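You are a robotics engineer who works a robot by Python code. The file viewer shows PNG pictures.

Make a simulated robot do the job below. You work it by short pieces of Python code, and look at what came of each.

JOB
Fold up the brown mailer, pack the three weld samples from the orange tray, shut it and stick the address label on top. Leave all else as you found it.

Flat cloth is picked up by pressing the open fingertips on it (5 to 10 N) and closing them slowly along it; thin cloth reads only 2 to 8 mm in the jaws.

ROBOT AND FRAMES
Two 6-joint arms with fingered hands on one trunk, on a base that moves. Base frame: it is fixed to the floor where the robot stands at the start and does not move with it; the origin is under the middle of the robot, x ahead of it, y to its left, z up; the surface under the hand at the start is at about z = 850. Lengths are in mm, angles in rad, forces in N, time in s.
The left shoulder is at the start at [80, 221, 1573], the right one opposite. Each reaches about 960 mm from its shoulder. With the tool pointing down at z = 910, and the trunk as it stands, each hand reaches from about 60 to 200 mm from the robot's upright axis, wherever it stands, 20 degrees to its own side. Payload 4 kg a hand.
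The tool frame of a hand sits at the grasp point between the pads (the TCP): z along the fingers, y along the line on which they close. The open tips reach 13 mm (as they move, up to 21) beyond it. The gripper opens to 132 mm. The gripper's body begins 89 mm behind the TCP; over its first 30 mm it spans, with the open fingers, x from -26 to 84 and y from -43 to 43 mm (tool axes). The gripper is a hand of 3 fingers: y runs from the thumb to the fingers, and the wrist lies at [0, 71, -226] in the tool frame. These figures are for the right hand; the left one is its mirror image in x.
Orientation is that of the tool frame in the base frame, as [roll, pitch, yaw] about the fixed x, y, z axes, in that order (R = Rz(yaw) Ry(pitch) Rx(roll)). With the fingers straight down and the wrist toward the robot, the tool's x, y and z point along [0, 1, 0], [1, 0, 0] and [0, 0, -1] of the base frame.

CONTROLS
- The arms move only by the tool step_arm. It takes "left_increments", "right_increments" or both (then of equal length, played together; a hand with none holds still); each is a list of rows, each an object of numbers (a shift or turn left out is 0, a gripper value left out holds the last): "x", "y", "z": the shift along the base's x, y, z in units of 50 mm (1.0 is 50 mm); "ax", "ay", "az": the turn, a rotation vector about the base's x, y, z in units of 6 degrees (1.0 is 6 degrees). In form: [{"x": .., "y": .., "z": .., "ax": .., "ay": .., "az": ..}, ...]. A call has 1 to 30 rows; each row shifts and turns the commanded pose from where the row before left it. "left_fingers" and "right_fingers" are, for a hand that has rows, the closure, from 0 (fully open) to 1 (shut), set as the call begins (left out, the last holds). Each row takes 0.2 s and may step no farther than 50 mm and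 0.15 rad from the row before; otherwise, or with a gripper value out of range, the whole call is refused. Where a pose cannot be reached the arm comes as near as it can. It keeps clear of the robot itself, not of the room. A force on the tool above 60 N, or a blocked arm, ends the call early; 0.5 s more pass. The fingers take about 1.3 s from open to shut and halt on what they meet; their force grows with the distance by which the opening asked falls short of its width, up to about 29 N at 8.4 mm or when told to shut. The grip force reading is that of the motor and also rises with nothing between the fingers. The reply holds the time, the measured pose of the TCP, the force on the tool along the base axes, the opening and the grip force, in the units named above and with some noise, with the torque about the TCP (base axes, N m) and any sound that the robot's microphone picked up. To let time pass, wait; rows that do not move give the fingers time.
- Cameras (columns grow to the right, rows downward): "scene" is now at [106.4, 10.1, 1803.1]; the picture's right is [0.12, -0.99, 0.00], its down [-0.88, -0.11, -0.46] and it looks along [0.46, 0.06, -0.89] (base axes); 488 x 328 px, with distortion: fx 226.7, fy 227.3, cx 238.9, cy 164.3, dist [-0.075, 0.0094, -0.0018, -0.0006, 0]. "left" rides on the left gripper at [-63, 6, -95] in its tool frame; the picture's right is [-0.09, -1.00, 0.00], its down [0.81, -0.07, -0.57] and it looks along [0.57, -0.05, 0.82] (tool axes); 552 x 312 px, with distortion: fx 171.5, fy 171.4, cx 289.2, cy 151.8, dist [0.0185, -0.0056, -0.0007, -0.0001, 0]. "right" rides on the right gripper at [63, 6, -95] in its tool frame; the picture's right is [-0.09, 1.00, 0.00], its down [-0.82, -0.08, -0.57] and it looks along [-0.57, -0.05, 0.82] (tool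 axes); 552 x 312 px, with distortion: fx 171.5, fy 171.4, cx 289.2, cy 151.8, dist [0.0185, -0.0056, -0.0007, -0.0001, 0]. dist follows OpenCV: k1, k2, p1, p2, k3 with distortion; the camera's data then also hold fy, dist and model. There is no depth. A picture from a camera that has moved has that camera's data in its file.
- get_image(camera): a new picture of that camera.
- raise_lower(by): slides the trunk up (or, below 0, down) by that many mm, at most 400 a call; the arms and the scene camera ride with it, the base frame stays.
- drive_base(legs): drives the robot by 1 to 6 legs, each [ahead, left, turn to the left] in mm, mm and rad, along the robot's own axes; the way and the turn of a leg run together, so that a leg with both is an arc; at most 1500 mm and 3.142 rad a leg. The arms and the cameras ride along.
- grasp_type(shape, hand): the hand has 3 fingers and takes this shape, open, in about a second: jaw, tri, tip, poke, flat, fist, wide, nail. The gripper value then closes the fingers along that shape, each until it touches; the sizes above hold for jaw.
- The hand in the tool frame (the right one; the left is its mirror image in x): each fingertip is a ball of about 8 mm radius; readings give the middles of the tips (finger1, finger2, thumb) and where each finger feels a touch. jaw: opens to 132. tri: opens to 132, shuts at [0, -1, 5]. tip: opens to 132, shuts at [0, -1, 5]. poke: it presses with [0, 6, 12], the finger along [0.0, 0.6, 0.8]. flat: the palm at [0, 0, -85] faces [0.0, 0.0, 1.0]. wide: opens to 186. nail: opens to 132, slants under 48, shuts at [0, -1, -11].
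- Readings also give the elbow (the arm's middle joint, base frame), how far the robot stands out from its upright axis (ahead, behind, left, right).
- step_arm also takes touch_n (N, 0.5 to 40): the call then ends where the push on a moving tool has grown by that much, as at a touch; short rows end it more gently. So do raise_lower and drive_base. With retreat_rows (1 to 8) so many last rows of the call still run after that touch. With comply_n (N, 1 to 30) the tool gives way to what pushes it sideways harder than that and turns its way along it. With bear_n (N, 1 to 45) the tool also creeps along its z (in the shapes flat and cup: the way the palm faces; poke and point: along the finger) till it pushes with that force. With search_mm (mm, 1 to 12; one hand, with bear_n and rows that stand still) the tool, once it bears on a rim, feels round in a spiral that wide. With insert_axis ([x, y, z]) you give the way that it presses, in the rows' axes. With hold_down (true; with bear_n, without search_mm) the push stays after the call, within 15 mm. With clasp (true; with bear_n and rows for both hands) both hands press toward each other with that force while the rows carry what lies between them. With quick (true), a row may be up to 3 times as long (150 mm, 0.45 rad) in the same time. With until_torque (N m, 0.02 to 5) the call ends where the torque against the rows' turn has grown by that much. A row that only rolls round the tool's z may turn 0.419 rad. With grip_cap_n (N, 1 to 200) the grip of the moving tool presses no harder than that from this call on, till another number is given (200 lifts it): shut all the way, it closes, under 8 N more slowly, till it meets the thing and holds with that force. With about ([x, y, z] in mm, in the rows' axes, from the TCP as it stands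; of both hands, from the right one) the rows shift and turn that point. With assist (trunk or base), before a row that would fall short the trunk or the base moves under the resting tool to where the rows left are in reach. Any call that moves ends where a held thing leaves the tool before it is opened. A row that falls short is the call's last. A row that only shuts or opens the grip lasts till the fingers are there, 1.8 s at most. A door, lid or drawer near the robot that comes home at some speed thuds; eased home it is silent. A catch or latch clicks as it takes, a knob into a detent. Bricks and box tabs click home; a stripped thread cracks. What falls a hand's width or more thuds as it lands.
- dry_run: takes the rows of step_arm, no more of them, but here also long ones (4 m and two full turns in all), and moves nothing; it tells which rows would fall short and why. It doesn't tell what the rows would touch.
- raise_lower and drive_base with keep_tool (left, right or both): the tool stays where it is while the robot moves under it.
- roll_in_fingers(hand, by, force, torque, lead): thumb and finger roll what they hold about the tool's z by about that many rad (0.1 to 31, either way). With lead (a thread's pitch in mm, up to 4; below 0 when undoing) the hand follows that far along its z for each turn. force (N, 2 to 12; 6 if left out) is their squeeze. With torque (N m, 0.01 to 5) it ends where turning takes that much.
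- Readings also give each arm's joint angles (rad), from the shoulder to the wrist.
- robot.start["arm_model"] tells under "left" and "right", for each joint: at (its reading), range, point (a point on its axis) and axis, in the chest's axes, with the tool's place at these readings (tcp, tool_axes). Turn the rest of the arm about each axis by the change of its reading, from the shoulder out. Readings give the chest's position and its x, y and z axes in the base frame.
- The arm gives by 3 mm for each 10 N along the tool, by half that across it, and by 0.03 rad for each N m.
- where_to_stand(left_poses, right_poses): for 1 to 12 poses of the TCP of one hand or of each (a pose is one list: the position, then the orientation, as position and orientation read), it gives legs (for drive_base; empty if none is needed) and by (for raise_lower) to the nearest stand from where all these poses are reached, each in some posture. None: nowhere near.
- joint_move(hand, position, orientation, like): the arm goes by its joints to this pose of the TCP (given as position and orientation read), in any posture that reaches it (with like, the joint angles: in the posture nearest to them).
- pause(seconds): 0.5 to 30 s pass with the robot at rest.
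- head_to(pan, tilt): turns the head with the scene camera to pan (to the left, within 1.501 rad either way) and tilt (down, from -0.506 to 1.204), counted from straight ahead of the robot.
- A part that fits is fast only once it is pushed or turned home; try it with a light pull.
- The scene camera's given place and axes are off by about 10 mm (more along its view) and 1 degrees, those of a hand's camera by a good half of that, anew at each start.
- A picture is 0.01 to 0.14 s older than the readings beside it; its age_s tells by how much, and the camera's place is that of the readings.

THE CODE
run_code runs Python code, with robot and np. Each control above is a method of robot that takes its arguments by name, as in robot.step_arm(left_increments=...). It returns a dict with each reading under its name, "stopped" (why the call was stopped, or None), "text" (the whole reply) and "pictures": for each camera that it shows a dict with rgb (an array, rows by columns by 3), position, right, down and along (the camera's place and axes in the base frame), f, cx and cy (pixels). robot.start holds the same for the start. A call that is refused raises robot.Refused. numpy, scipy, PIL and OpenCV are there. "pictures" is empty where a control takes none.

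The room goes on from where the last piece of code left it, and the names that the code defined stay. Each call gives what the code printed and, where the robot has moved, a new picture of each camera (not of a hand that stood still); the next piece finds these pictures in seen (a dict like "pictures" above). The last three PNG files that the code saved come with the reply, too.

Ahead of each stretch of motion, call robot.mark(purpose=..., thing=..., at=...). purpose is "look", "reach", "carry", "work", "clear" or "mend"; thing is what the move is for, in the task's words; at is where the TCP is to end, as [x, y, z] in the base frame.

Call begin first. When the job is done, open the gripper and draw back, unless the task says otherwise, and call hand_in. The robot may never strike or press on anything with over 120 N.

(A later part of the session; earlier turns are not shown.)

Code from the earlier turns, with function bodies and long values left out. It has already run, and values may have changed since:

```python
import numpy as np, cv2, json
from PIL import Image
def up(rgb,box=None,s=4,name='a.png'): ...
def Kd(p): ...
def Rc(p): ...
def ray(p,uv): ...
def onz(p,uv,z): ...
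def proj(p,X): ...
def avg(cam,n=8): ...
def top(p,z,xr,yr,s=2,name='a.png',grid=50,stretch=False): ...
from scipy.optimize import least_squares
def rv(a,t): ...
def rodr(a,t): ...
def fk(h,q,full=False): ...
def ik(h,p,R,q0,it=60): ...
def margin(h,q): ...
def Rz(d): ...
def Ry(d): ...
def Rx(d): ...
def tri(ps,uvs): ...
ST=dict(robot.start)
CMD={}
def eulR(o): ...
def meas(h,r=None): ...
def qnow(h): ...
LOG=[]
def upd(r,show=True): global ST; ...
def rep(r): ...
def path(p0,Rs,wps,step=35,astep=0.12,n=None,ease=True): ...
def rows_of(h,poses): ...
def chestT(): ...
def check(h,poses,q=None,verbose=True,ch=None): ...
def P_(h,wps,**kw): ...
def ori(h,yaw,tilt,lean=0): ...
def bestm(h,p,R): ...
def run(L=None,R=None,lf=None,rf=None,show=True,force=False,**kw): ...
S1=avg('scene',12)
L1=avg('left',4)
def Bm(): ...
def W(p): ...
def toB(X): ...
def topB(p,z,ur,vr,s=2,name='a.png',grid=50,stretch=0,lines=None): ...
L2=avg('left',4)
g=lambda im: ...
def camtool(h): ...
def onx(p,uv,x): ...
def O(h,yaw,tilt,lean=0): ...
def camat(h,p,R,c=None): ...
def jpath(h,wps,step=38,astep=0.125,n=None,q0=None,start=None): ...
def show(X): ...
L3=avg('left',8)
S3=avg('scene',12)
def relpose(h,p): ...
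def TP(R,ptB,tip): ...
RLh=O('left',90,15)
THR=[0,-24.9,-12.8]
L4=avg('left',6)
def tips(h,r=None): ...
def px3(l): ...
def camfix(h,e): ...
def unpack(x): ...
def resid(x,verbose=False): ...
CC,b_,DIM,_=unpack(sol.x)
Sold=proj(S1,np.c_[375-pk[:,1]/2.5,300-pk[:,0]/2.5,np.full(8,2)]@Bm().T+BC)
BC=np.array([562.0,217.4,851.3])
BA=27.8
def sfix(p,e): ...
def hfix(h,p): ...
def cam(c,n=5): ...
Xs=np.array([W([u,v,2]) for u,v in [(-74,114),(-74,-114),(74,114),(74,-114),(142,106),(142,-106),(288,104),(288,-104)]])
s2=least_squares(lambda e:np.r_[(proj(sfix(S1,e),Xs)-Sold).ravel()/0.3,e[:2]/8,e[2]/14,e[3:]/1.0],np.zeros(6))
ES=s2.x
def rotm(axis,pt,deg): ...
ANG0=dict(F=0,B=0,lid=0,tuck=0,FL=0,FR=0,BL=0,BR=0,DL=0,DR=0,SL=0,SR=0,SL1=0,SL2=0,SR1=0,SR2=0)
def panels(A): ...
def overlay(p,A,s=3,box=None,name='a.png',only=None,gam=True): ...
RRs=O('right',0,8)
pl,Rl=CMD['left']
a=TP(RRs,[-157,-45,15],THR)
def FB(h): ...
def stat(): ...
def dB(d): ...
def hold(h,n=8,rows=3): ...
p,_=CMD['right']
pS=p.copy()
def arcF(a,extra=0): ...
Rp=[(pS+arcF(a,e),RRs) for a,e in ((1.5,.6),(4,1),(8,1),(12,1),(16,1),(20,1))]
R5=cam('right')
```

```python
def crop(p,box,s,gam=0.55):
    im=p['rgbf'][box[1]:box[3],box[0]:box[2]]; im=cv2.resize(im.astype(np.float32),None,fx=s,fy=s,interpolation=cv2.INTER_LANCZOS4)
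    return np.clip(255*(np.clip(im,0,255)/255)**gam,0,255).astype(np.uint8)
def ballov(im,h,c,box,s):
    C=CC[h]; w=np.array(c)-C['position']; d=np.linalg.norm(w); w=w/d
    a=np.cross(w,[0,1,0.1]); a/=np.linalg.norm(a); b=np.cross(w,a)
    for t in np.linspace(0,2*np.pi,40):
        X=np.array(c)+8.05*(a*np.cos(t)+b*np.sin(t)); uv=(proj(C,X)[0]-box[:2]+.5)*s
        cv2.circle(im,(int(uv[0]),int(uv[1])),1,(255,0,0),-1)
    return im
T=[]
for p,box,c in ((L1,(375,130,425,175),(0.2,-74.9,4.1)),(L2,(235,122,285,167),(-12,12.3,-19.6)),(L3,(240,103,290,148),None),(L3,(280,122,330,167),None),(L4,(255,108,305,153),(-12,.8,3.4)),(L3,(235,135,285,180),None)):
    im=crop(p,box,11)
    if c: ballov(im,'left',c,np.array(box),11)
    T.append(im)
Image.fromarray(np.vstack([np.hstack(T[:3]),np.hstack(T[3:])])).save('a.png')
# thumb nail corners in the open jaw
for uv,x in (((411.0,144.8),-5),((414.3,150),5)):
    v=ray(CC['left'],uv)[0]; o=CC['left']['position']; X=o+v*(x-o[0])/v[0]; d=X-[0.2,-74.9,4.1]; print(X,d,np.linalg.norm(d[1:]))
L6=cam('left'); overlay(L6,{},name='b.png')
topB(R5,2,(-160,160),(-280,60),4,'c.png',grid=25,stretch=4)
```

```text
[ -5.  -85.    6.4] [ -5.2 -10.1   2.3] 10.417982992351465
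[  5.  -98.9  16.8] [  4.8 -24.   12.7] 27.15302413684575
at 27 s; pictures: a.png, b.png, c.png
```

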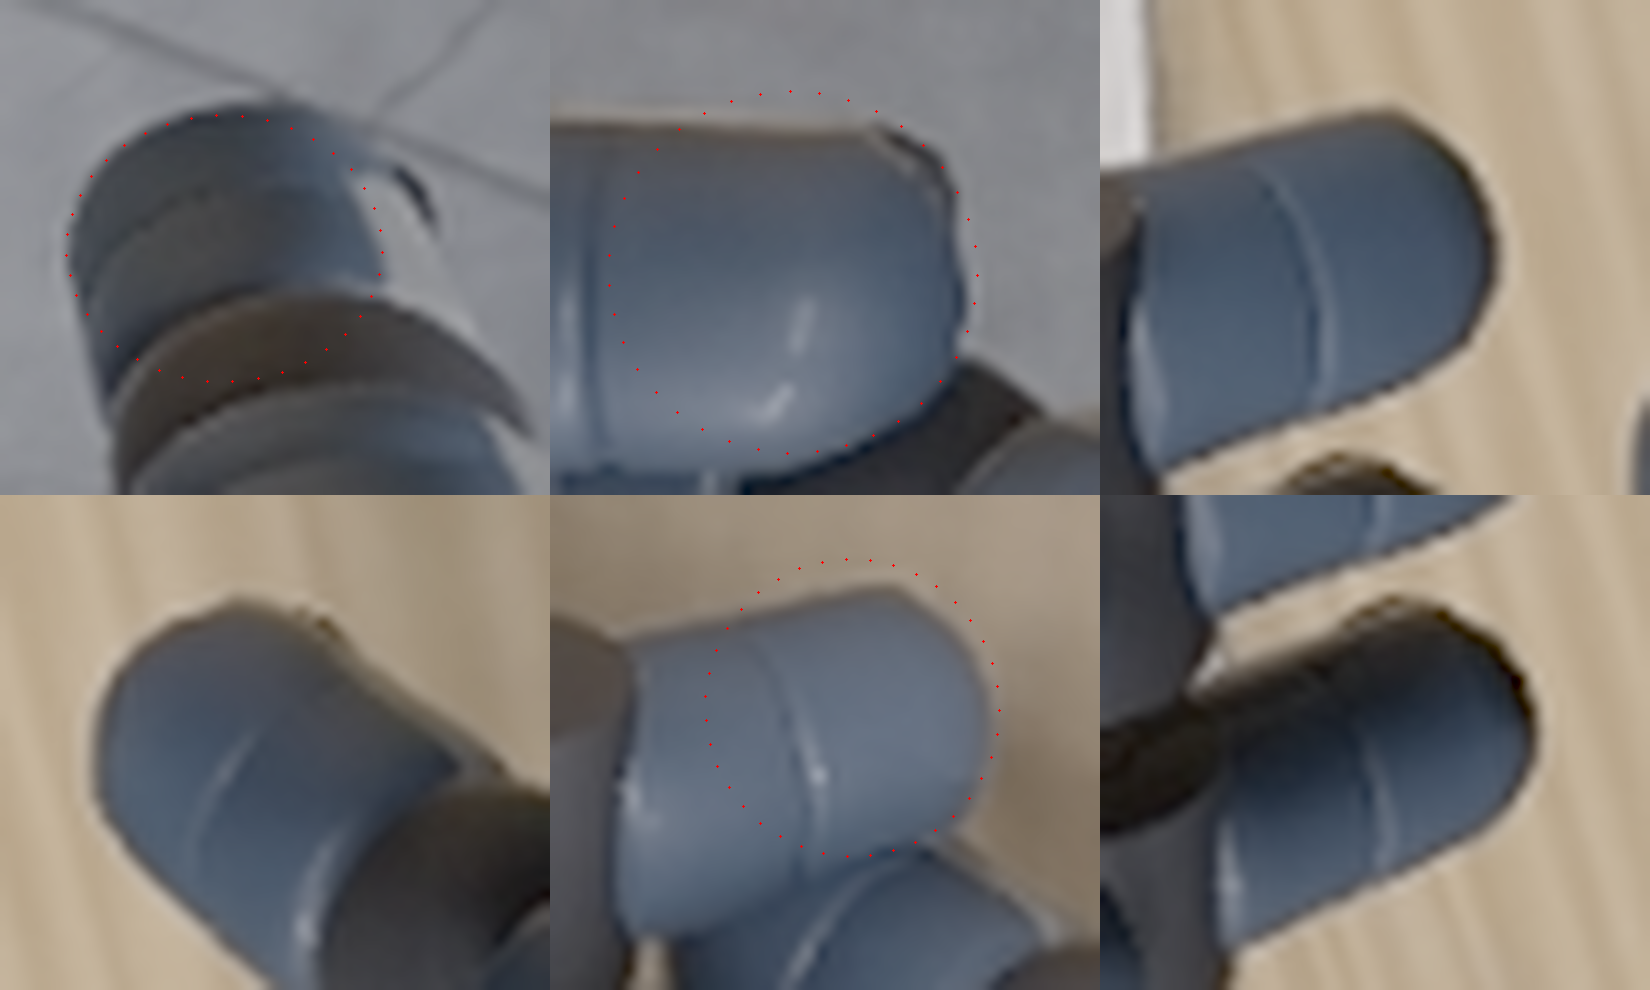

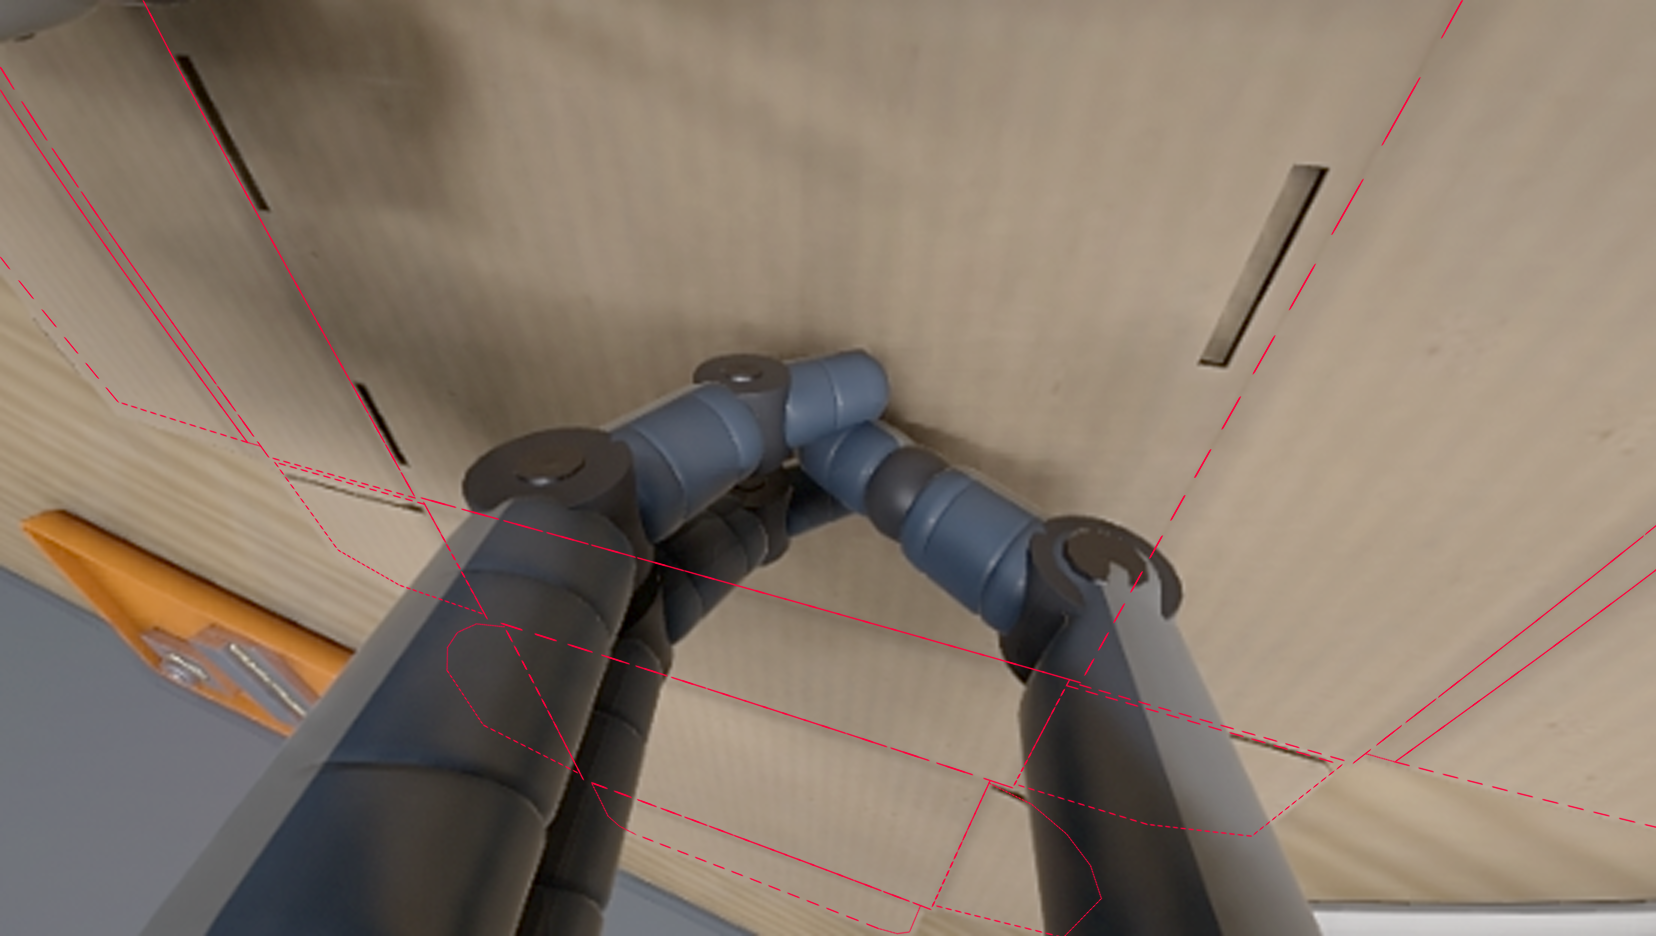

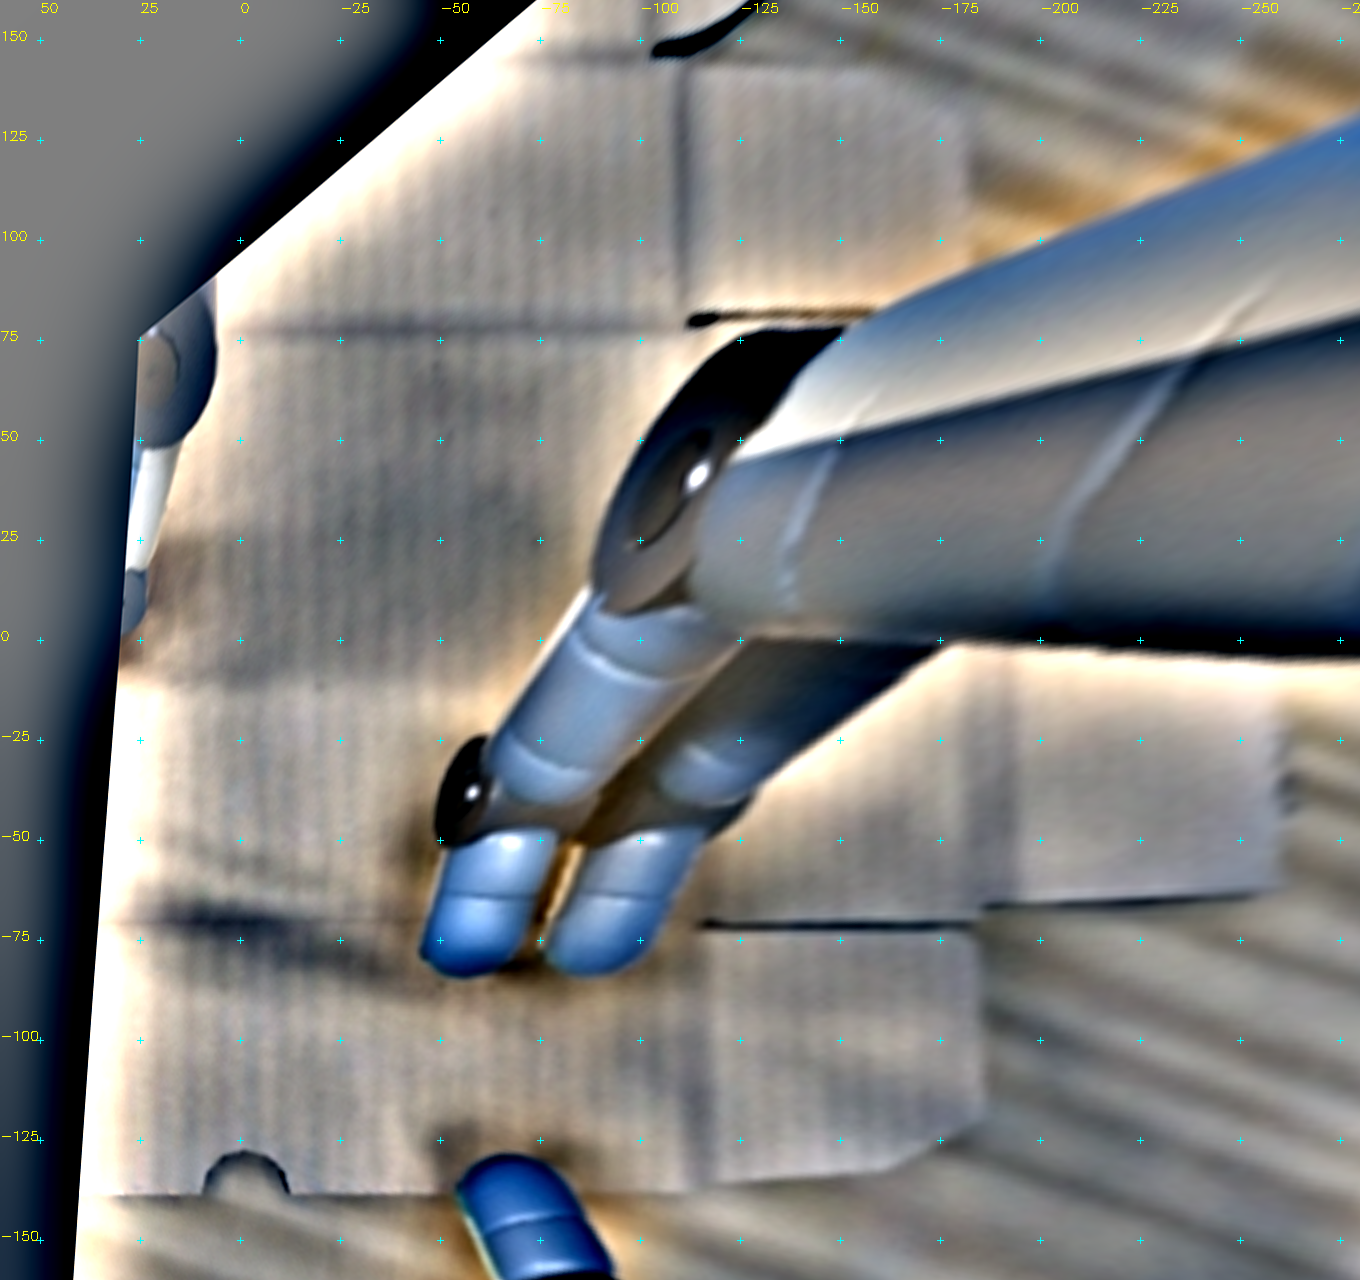

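```python
print(LOG[-2]['right_fingertips'],LOG[-2].get('right_touch'),LOG[-2]['right_position'],LOG[-2]['right_orientation'])
print('thumb DIP',onx(CC['right'],[(668,530)],0),'PIP',onx(CC['right'],[(455,597)],12))
print('f1 DIP',onx(CC['right'],[(1085,402)],22),'PIP',onx(CC['right'],[(1268,493)],24))
print('L shut: thumb DIP',onx(CC['left'],[(905,490)],0),'PIP',onx(CC['left'],[(1103,553)],-12),'f1 DIP',onx(CC['left'],[(740,373)],-22),'PIP',onx(CC['left'],[(548,462)],-24))
print('L open: f1 DIP',onx(CC['left'],[(388,362)],-22),onx(CC['left'],[(265,498)],-24),'th PIP',onx(CC['left'],[(1310,625)],-12))
print('R open: f1 DIP',onx(CC['right'],[(1216,388)],22),onx(CC['right'],[(1256,492)],24),'th PIP',onx(CC['right'],[(503,575)],12))
E=onz(R5,px3([(148,0),(270,325),(388,615)]),851.3); print('edge R',E,toB(E))
E2=onz(hfix('left',L3),px3([(1062,0),(1135,470)]),851.3); print('edge L',E2,toB(E2))
S5=cam('scene'); topB(sfix(S3,ES),0,(-350,450),(-500,500),1.5,'a.png')
```

```text
[[12.1, 24.8, -10.0], [-11.9, 24.0, -10.5], [0.8, -26.2, -12.0]] [None, None, [-0.1, -25.2, -4.0]] [481.5, 122.6, 852.9] [3.004, 0.006, 2.061]
thumb DIP [[  0.  -41.  -27.1]] PIP [[ 12.  -62.5 -53. ]]
f1 DIP [[ 22.   42.3 -23.7]] PIP [[ 24.   55.6 -53. ]]
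L shut: thumb DIP [[  0.  -11.5 -15. ]] PIP [[-12.  -35.1 -40.8]] f1 DIP [[-22.   17.5 -16.4]] PIP [[-24.   31.9 -45.1]]
L open: f1 DIP [[-22.   65.5 -22.3]] [[-24.   52.6 -53.4]] th PIP [[-12.  -56.5 -50.6]]
R open: f1 DIP [[ 22.   65.5 -22.1]] [[ 24.   54.4 -52.7]] th PIP [[ 12.  -57.3 -48.8]]
edge R [[350.  157.9 851.3]
 [358.4 101.1 851.3]
 [374.5   2.1 851.3]] [[-215.3   46.2    0. ]
 [-234.3   -7.9    0. ]
 [-266.2 -103.     0. ]]
edge L [[285.3 452.1 851.3]
 [244.1 635.5 851.3]] [[-135.3  336.6    0. ]
 [ -86.2  518.1    0. ]]
at 27 s; pictures: a.png
```

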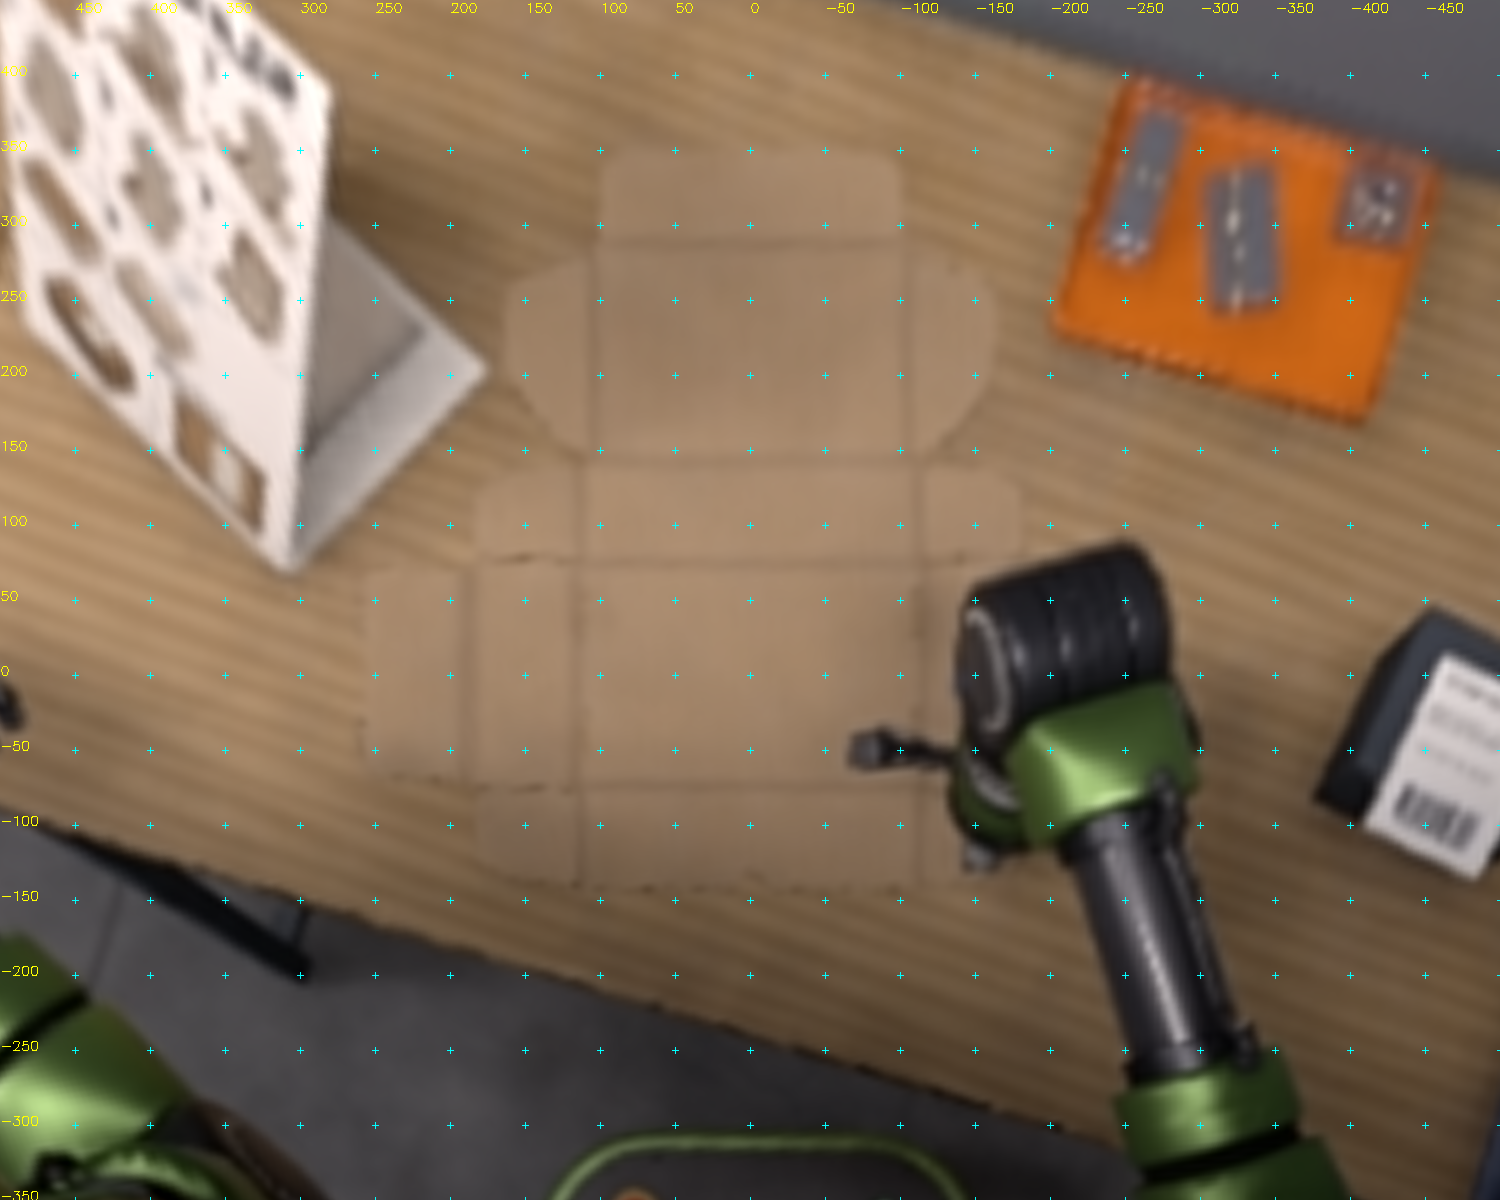

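```python
# blank has shifted a little
BC=BC+dB([2.6,0,0]); BA=BA+0.55
RRs=O('right',0,18)
a=TP(RRs,[-149,-38,15],THR)
robot.mark(purpose='mend',thing='front wall of the mailer',at=(a+[0,0,-6]).tolist())
CMD['right']=(meas('right')[0],CMD['right'][1])
r=run(R=P_('right',[(a+[0,0,6],RRs),(a,RRs)],step=10))
r=run(R=P_('right',[(a+[0,0,-10],RRs)],step=1.2),touch_n=4)
stat()
hold('left',14)
stat(); print(ST['right_fingertips'])
```

```text
t=28.0 stop=None
 l p=[543.4, 259.7, 863.5] F=[0.5, 0.7, 7.8] T=[0.0, 0.02, 0.02] w=0.0 g=29.1
 r p=[475.8, 128.1, 861.8] F=[0.1, 0.5, 1.1] T=[0.02, 0.0, -0.04] w=32.3 g=0.1
  left_still pressing with: 8
  right joints allow a turn about the tool's z of: [2.094, -3.665]
   right off [ 0.3  0.6 -0. ] rot [-0.   0.1  0.3]
t=30.5 stop=stopped in row 9 (right hand): the force on the tool changed by as much as was asked; the commanded pose now lies on the row's line, as far along as the tool got
 l p=[543.4, 259.7, 863.5] F=[0.3, 0.5, 7.7] T=[0.02, 0.02, 0.01] w=0.0 g=29.4
 r p=[474.5, 127.9, 856.1] F=[1.0, 1.2, 3.1] T=[-0.04, 0.05, 0.0] w=31.6 g=0.0
  left_still pressing with: 8
  right_touch: [None, None, [-1.3, -24.0, -0.8]]
  right joints allow a turn about the tool's z of: [2.094, -3.665]
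  stopped in row 9 (right hand): the force on the tool changed by as much as was asked; the commanded pose now lies on the row's line, as far along as the tool got
   right off [-1.   0.4  4.3] rot [0.1 0.1 0.3]
left tips [[-11.0, 45.2, 10.4], [12.5, 45.0, 10.6], [1.2, 43.1, 12.4]] F_B [0.5 0.3 7.7]
right tips [[-101.6, -25.0, 22.0], [-102.4, -49.0, 22.1], [-149.7, -36.6, 7.9]] F_B [1.4 0.6 3.1]
t=31.3 stop=None
 l p=[543.6, 259.3, 863.3] F=[-1.1, 0.1, 13.0] T=[-0.04, 0.04, -0.01] w=0.0 g=29.1
 r p=[474.1, 127.8, 856.4] F=[0.7, 0.3, 4.2] T=[-0.03, 0.11, 0.01] w=32.4 g=0.0
  left_mean force: [-0.43, 0.6, 11.39]
  left_still pressing with: 14
  right_mean force: [0.98, 0.65, 3.13]
  right_touch: [None, None, [-1.1, -25.5, -1.2]]
  left joints allow a turn about the tool's z of: [1.571, -4.363]
left tips [[-10.9, 45.5, 11.0], [12.5, 44.5, 10.4], [1.1, 42.7, 12.2]] F_B [-0.9  0.6 13. ]
right tips [[-102.0, -24.9, 22.3], [-102.8, -48.9, 22.4], [-150.7, -37.0, 8.5]] F_B [ 0.8 -0.1  4.2]
[[12.1, 24.8, -10.0], [-11.9, 24.0, -10.5], [0.2, -25.8, -11.9]]
at 31 s; pictures: scene, right
```

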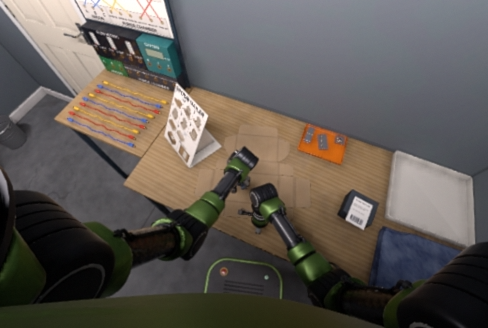

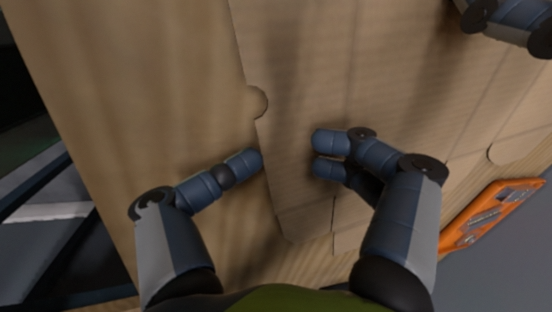

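```python
BC[2]=849.9
def touchB(h):
    t=ST.get(h+'_touch') if h+'_touch' in LOG[-1] else None
    if not t: return None
    p,R=meas(h); return [None if x is None else toB(p+R@np.array(x)).round(1).tolist() for x in t]
def stat():
    for h in ('left','right'): print(h,'tips',tips(h).round(1).tolist(),'F_B',FB(h),'touch',touchB(h))
p=meas('right')[0]; CMD['right']=(p,RRs)
robot.mark(purpose='work',thing='front wall of the mailer',at=(p+dB([11,0,0])).tolist())
r=run(R=P_('right',[(p+dB([11,0,0]),RRs)],step=1.6))
stat(); print(ST['right_fingertips'])
R5=cam('right'); overlay(R5,{},name='a.png'); overlay(R5,None,s=10,box=(200,110,340,260),name='b.png')
```

```text
t=33.1 stop=None
 l p=[544.7, 258.6, 863.4] F=[0.7, 1.0, 13.5] T=[-0.04, 0.03, 0.0] w=0.0 g=28.9
 r p=[479.3, 132.0, 858.4] F=[-7.1, -2.5, 7.3] T=[-0.09, 0.16, -0.01] w=33.8 g=0.0
  left_still pressing with: 14
  right_touch: [None, None, [0.5, -25.5, -3.0]]
  right joints allow a turn about the tool's z of: [2.094, -3.665]
   right off [-4.5 -1.   2. ] rot [-0.1  0.6  0.3]
left tips [[-10.3, 44.4, 12.5], [13.1, 43.4, 11.9], [1.3, 41.7, 14.8]] F_B [ 1.1  0.5 13.5] touch None
right tips [[-95.3, -23.7, 25.5], [-96.1, -47.7, 25.7], [-146.2, -35.9, 11.3]] F_B [-7.4  1.2  7.3] touch [None, None, [-141.2, -35.5, 3.7]]
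[[12.1, 24.8, -10.0], [-11.9, 24.0, -10.5], [0.1, -28.0, -11.7]]
at 33 s; pictures: scene, right, a.png, b.png
```

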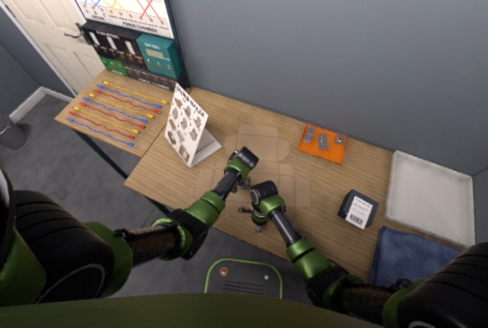

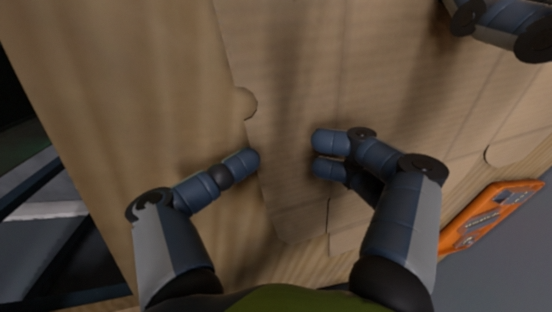

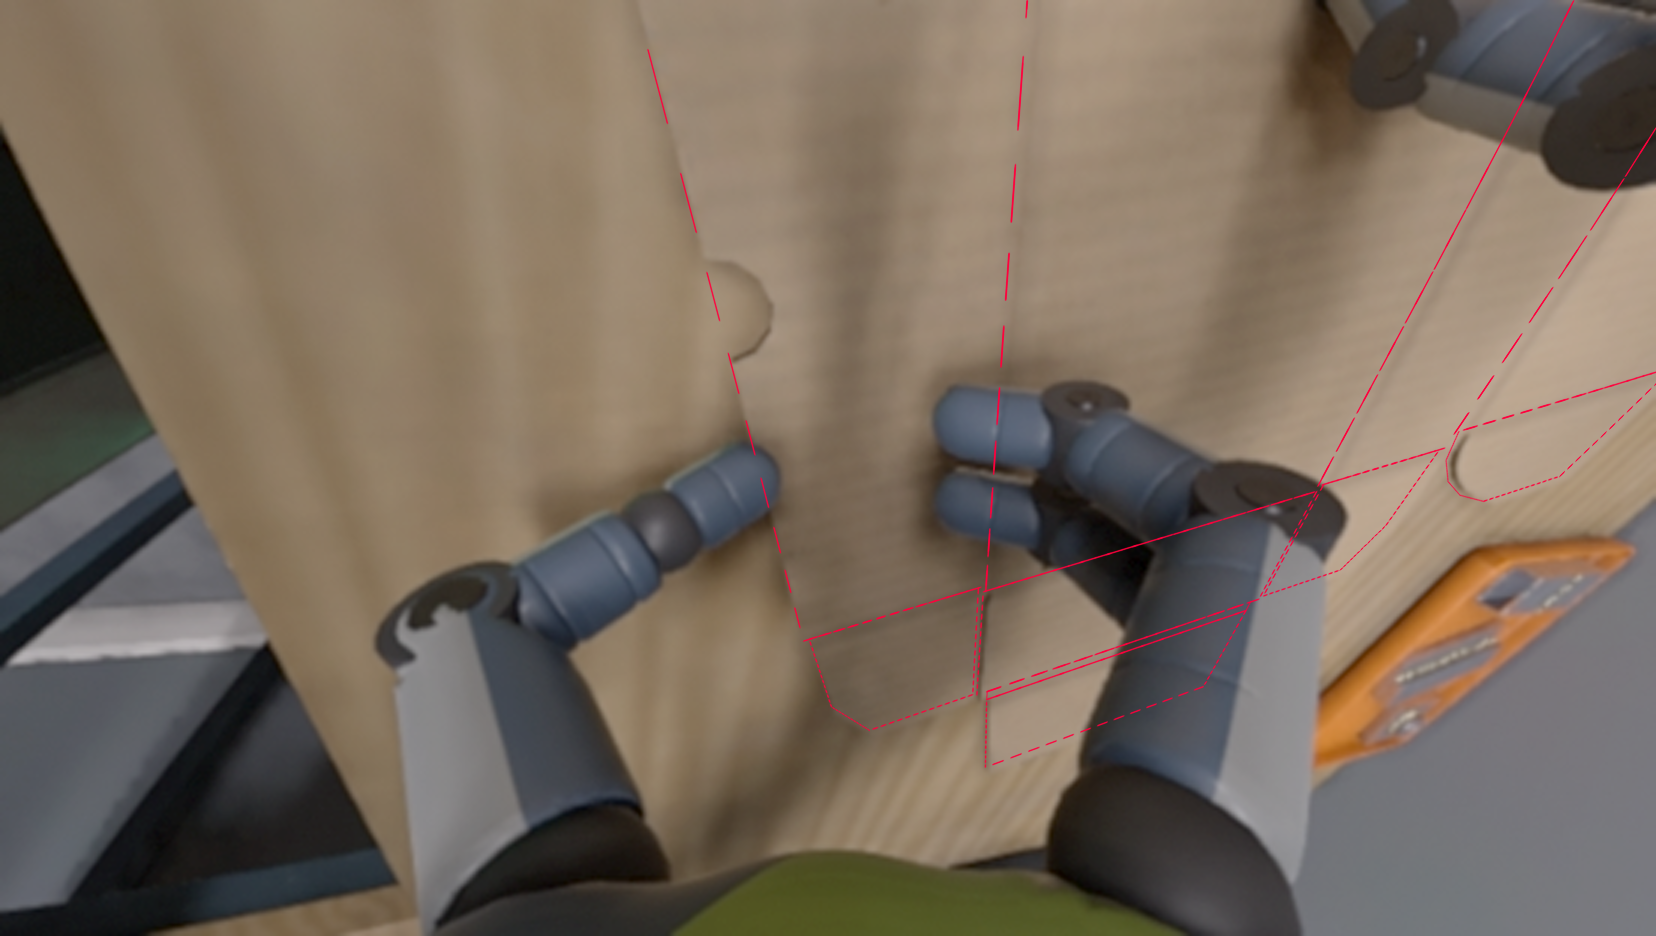

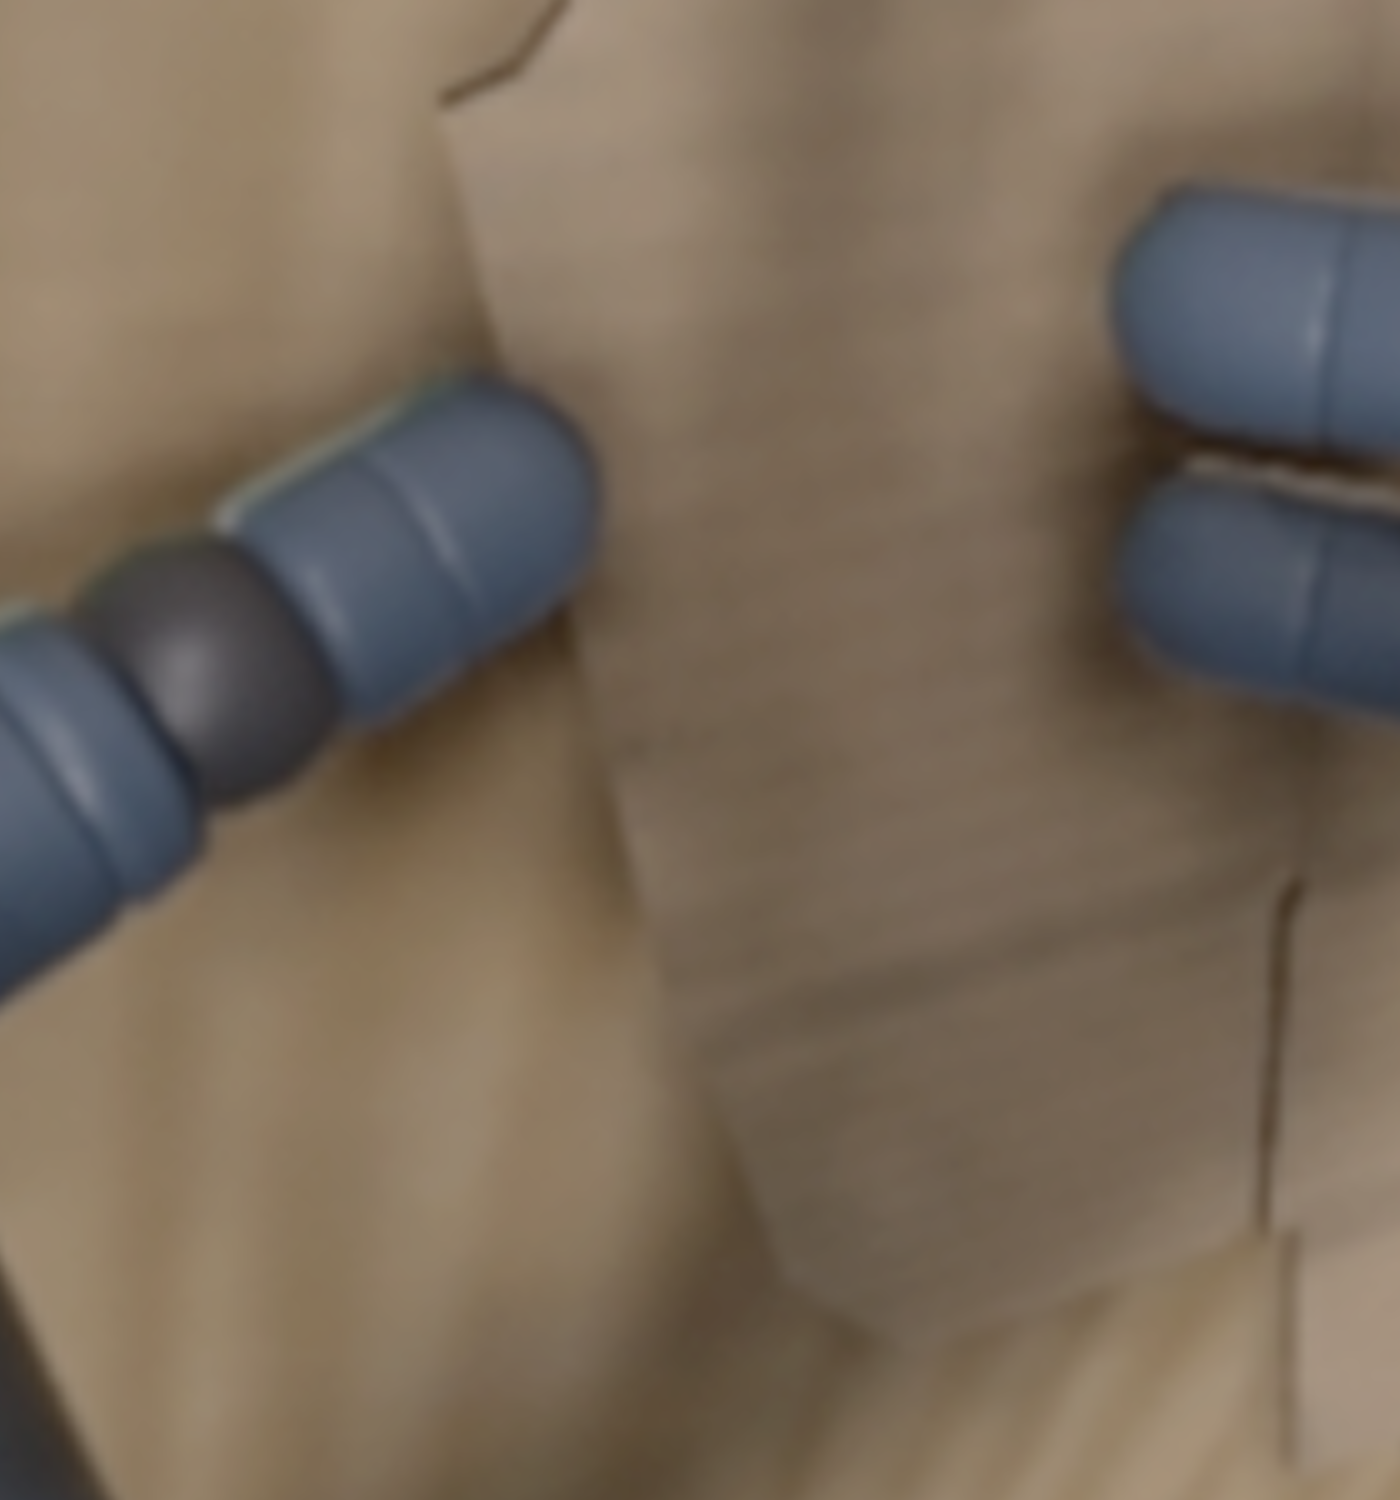

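```python
p=CMD['right'][0]
robot.mark(purpose='work',thing='front wall of the mailer',at=(p+[0,0,10]).tolist())
for dz,du in ((2.5,-1.0),(2.5,-0.3),(3,0)):
    p=p+dB([du,0,dz])
    r=run(R=P_('right',[(p,RRs)],n=2),show=False); stat(); print(ST['right_fingertips'][2],toB(meas('right')[0]),toB(p))
    if not touchB('right'): break
R5=cam('right'); overlay(R5,{},name='a.png'); overlay(R5,None,s=10,box=(200,110,340,260),name='b.png')
```

```text
left tips [[-10.0, 44.1, 12.4], [13.4, 43.1, 11.8], [1.6, 41.5, 14.7]] F_B [ 0.6  0.6 14.1] touch None
right tips [[-95.1, -24.1, 25.8], [-95.9, -48.1, 26.0], [-144.6, -36.2, 11.4]] F_B [-5.7 -1.3  2.3] touch [None, None, [-141.8, -37.2, 3.0]]
[0.2, -26.8, -11.1] [-115.7  -36.3    8.8] [-112.5  -37.1    9. ]
left tips [[-10.3, 45.0, 13.1], [13.1, 44.0, 12.5], [1.3, 42.3, 15.4]] F_B [-1.2  0.4 15.4] touch None
right tips [[-95.4, -24.9, 27.8], [-96.2, -48.9, 28.1], [-143.7, -37.4, 12.9]] F_B [-5.4 -0.9 -0.4] touch [None, None, [-139.5, -39.2, 3.8]]
[-0.2, -25.8, -10.4] [-115.9  -37.1   10.8] [-112.8  -37.1   11.5]
left tips [[-9.9, 44.9, 13.2], [13.5, 43.9, 12.7], [1.6, 42.2, 15.5]] F_B [ 1.9 -0.7 15.8] touch None
right tips [[-94.5, -25.0, 30.0], [-95.4, -49.0, 30.2], [-142.9, -37.1, 16.6]] F_B [-4.3 -1.2 -0.8] touch [None, None, [-138.0, -37.8, 7.1]]
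[0.1, -25.4, -12.0] [-115.   -37.1   12.9] [-112.8  -37.1   14.5]
at 35 s; pictures: scene, right, a.png, b.png
```

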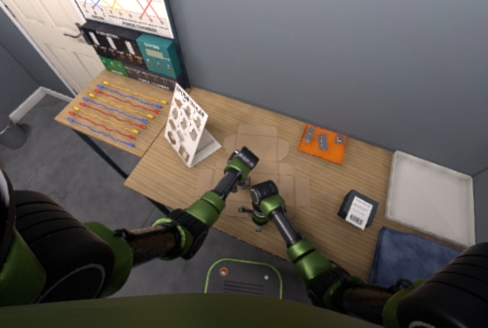

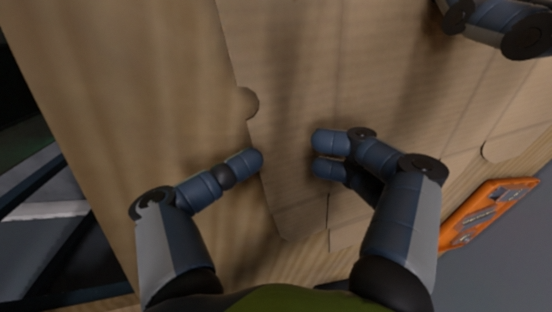

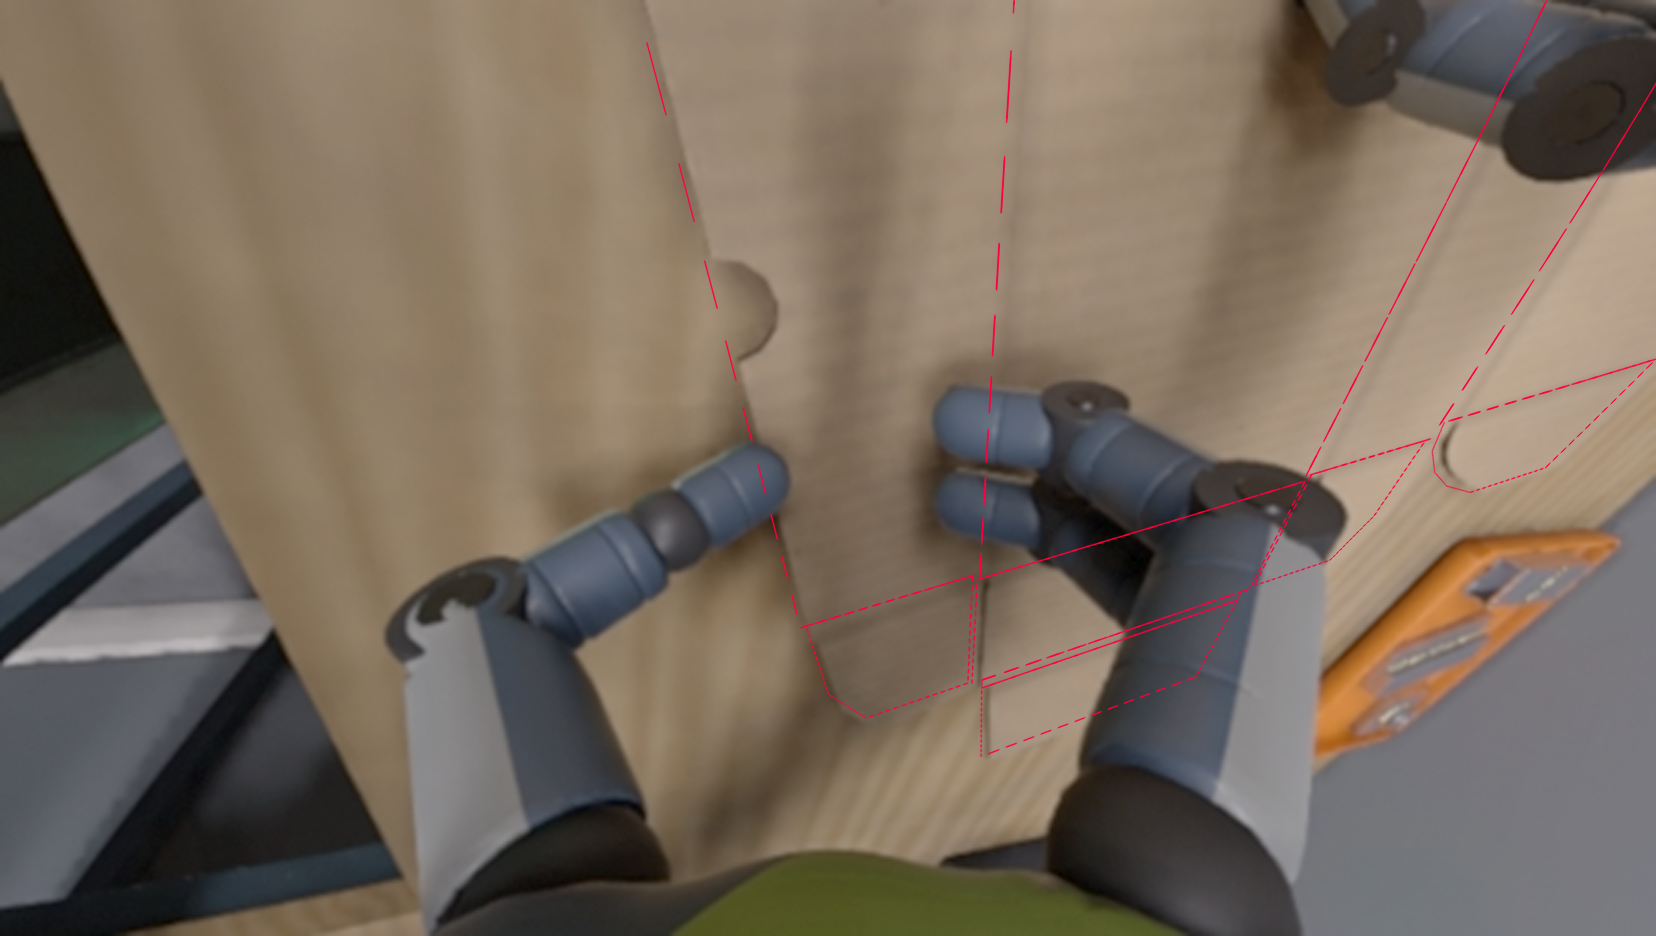

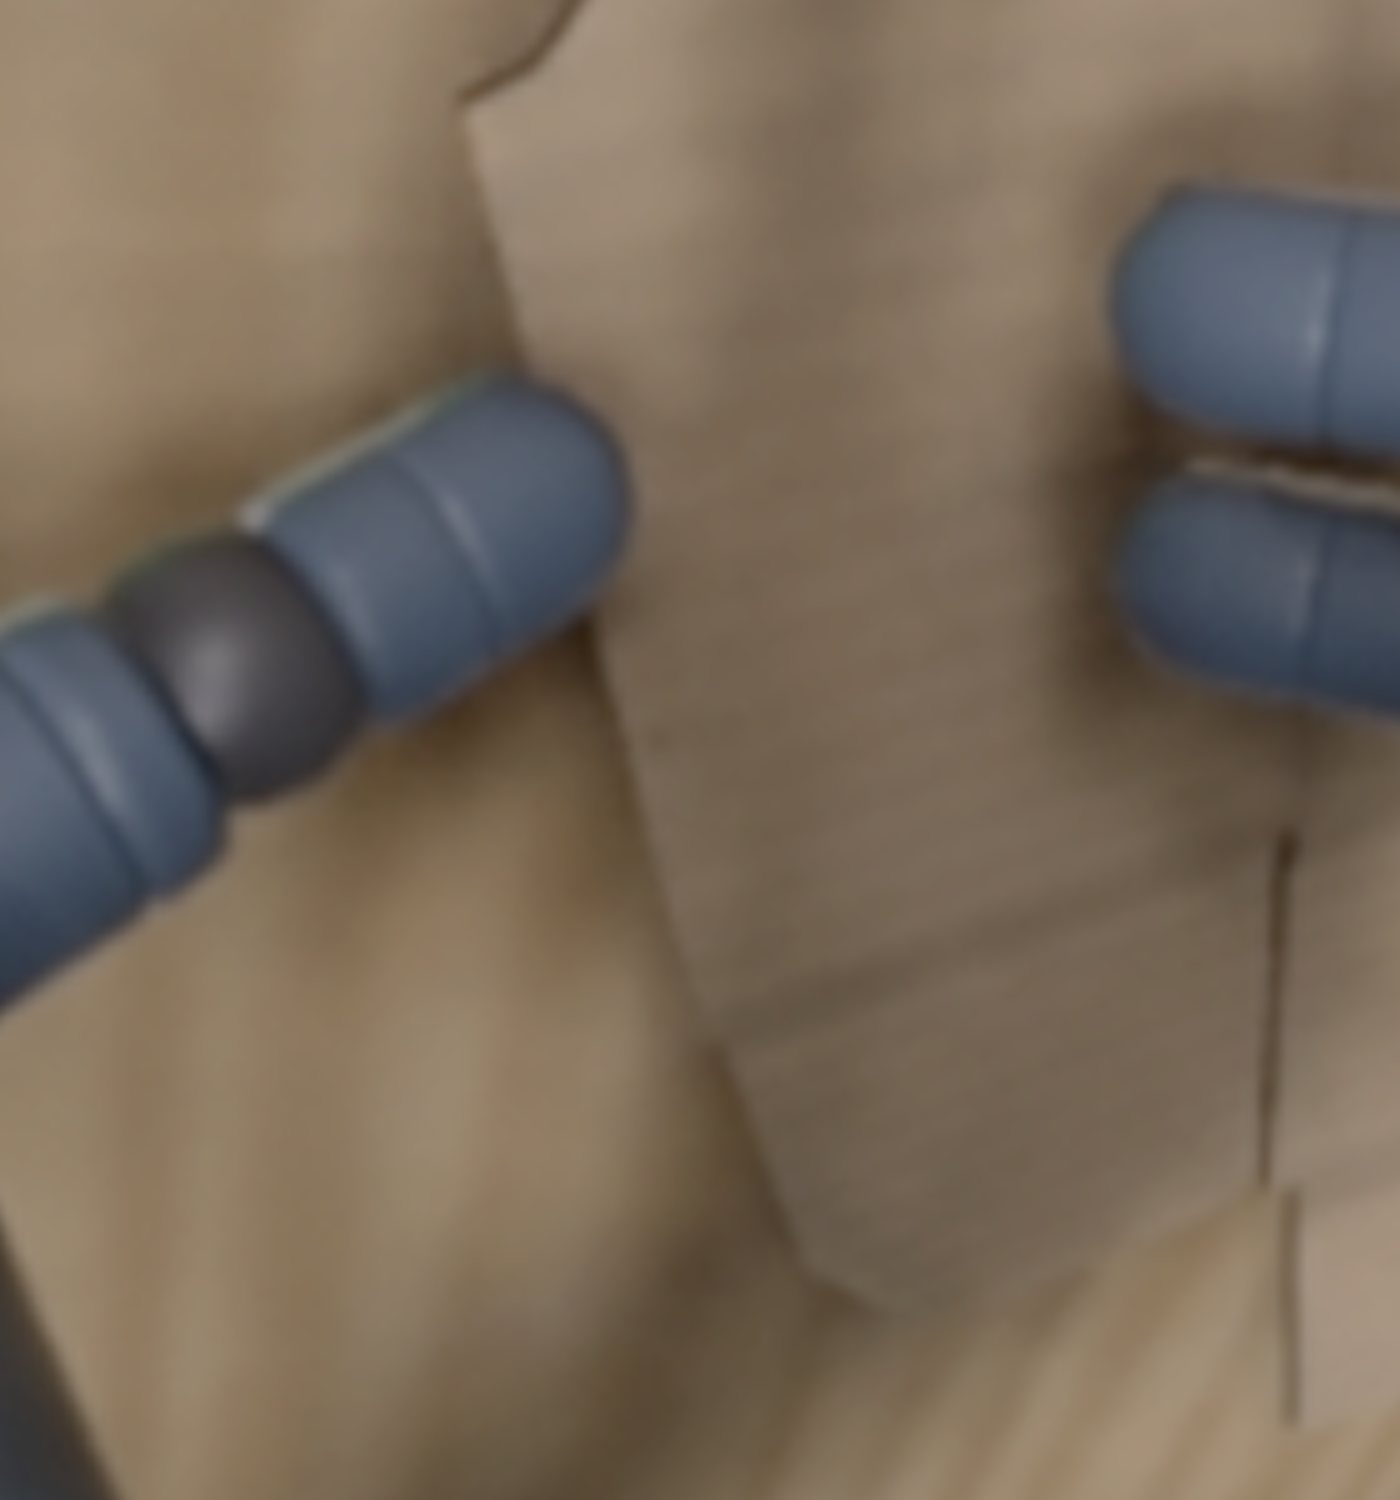

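```python
BC=BC+dB([2.3,0,0])
def edge_arc(h,hinge,out,a0,angs,Rt,ft=5.0,r=67,k=1.4,creep=0.3,verbose=True):
    """push on a panel's edge and carry it round its crease. hinge: point (B), out: unit vector of the flat panel"""
    out=np.array(out,float); up_=np.array([0,0,1.]); a=a0
    rad=lambda a: np.cos(np.radians(a))*out+np.sin(np.radians(a))*up_
    for a1 in angs:
        fr=FB(h)@rad(a); e=np.clip((ft-fr)/k,-1.2,1.5)+creep
        p=CMD[h][0]; n=max(1,int(round(abs(a1-a)/4)))
        X=[(p+dB(r*(rad(t)-rad(a))-e*rad(t)*(t-a)/(a1-a)),Rt) for t in np.linspace(a,a1,n+1)[1:]]
        run(**{h[0].upper():X},show=False); a=a1
        tb=touchB(h); F=FB(h); tn=rad(a+90)
        c=[x for x in (tb or []) if x]
        d=(np.array(c[-1])-hinge) if c else None
        if verbose: print(a,'Fr %.1f Ft %.1f'%(F@rad(a),F@tn),'touch',c,'' if d is None else 'r %.1f ang %.1f'%(np.hypot(d@out,d[2]),np.degrees(np.arctan2(d[2],d@out))),'tip',tips(h)[2])
        if not c and F@rad(a)<1.5: print('lost'); return a,False
    return a,True
robot.mark(purpose='work',thing='front wall of the mailer',at=(CMD['right'][0]+dB([25,0,45])).tolist())
a,ok=edge_arc('right',np.array([-74,0,1.5]),[-1,0,0],5,[10,18,30,45],RRs)
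stat()
R5=cam('right'); overlay(R5,{'F':a},name='a.png')
```

```text
10 Fr 0.4 Ft -1.0 touch []  tip [-138.9  -36.6   22.5]
lost
left tips [[-12.1, 44.9, 13.2], [11.3, 43.9, 12.6], [-0.5, 42.3, 15.5]] F_B [ 1.   0.2 14. ] touch None
right tips [[-91.6, -25.0, 36.0], [-92.5, -49.0, 36.2], [-138.9, -36.6, 22.5]] F_B [-0.5  0.1 -0.9] touch None
at 36 s; pictures: scene, right, a.png
```

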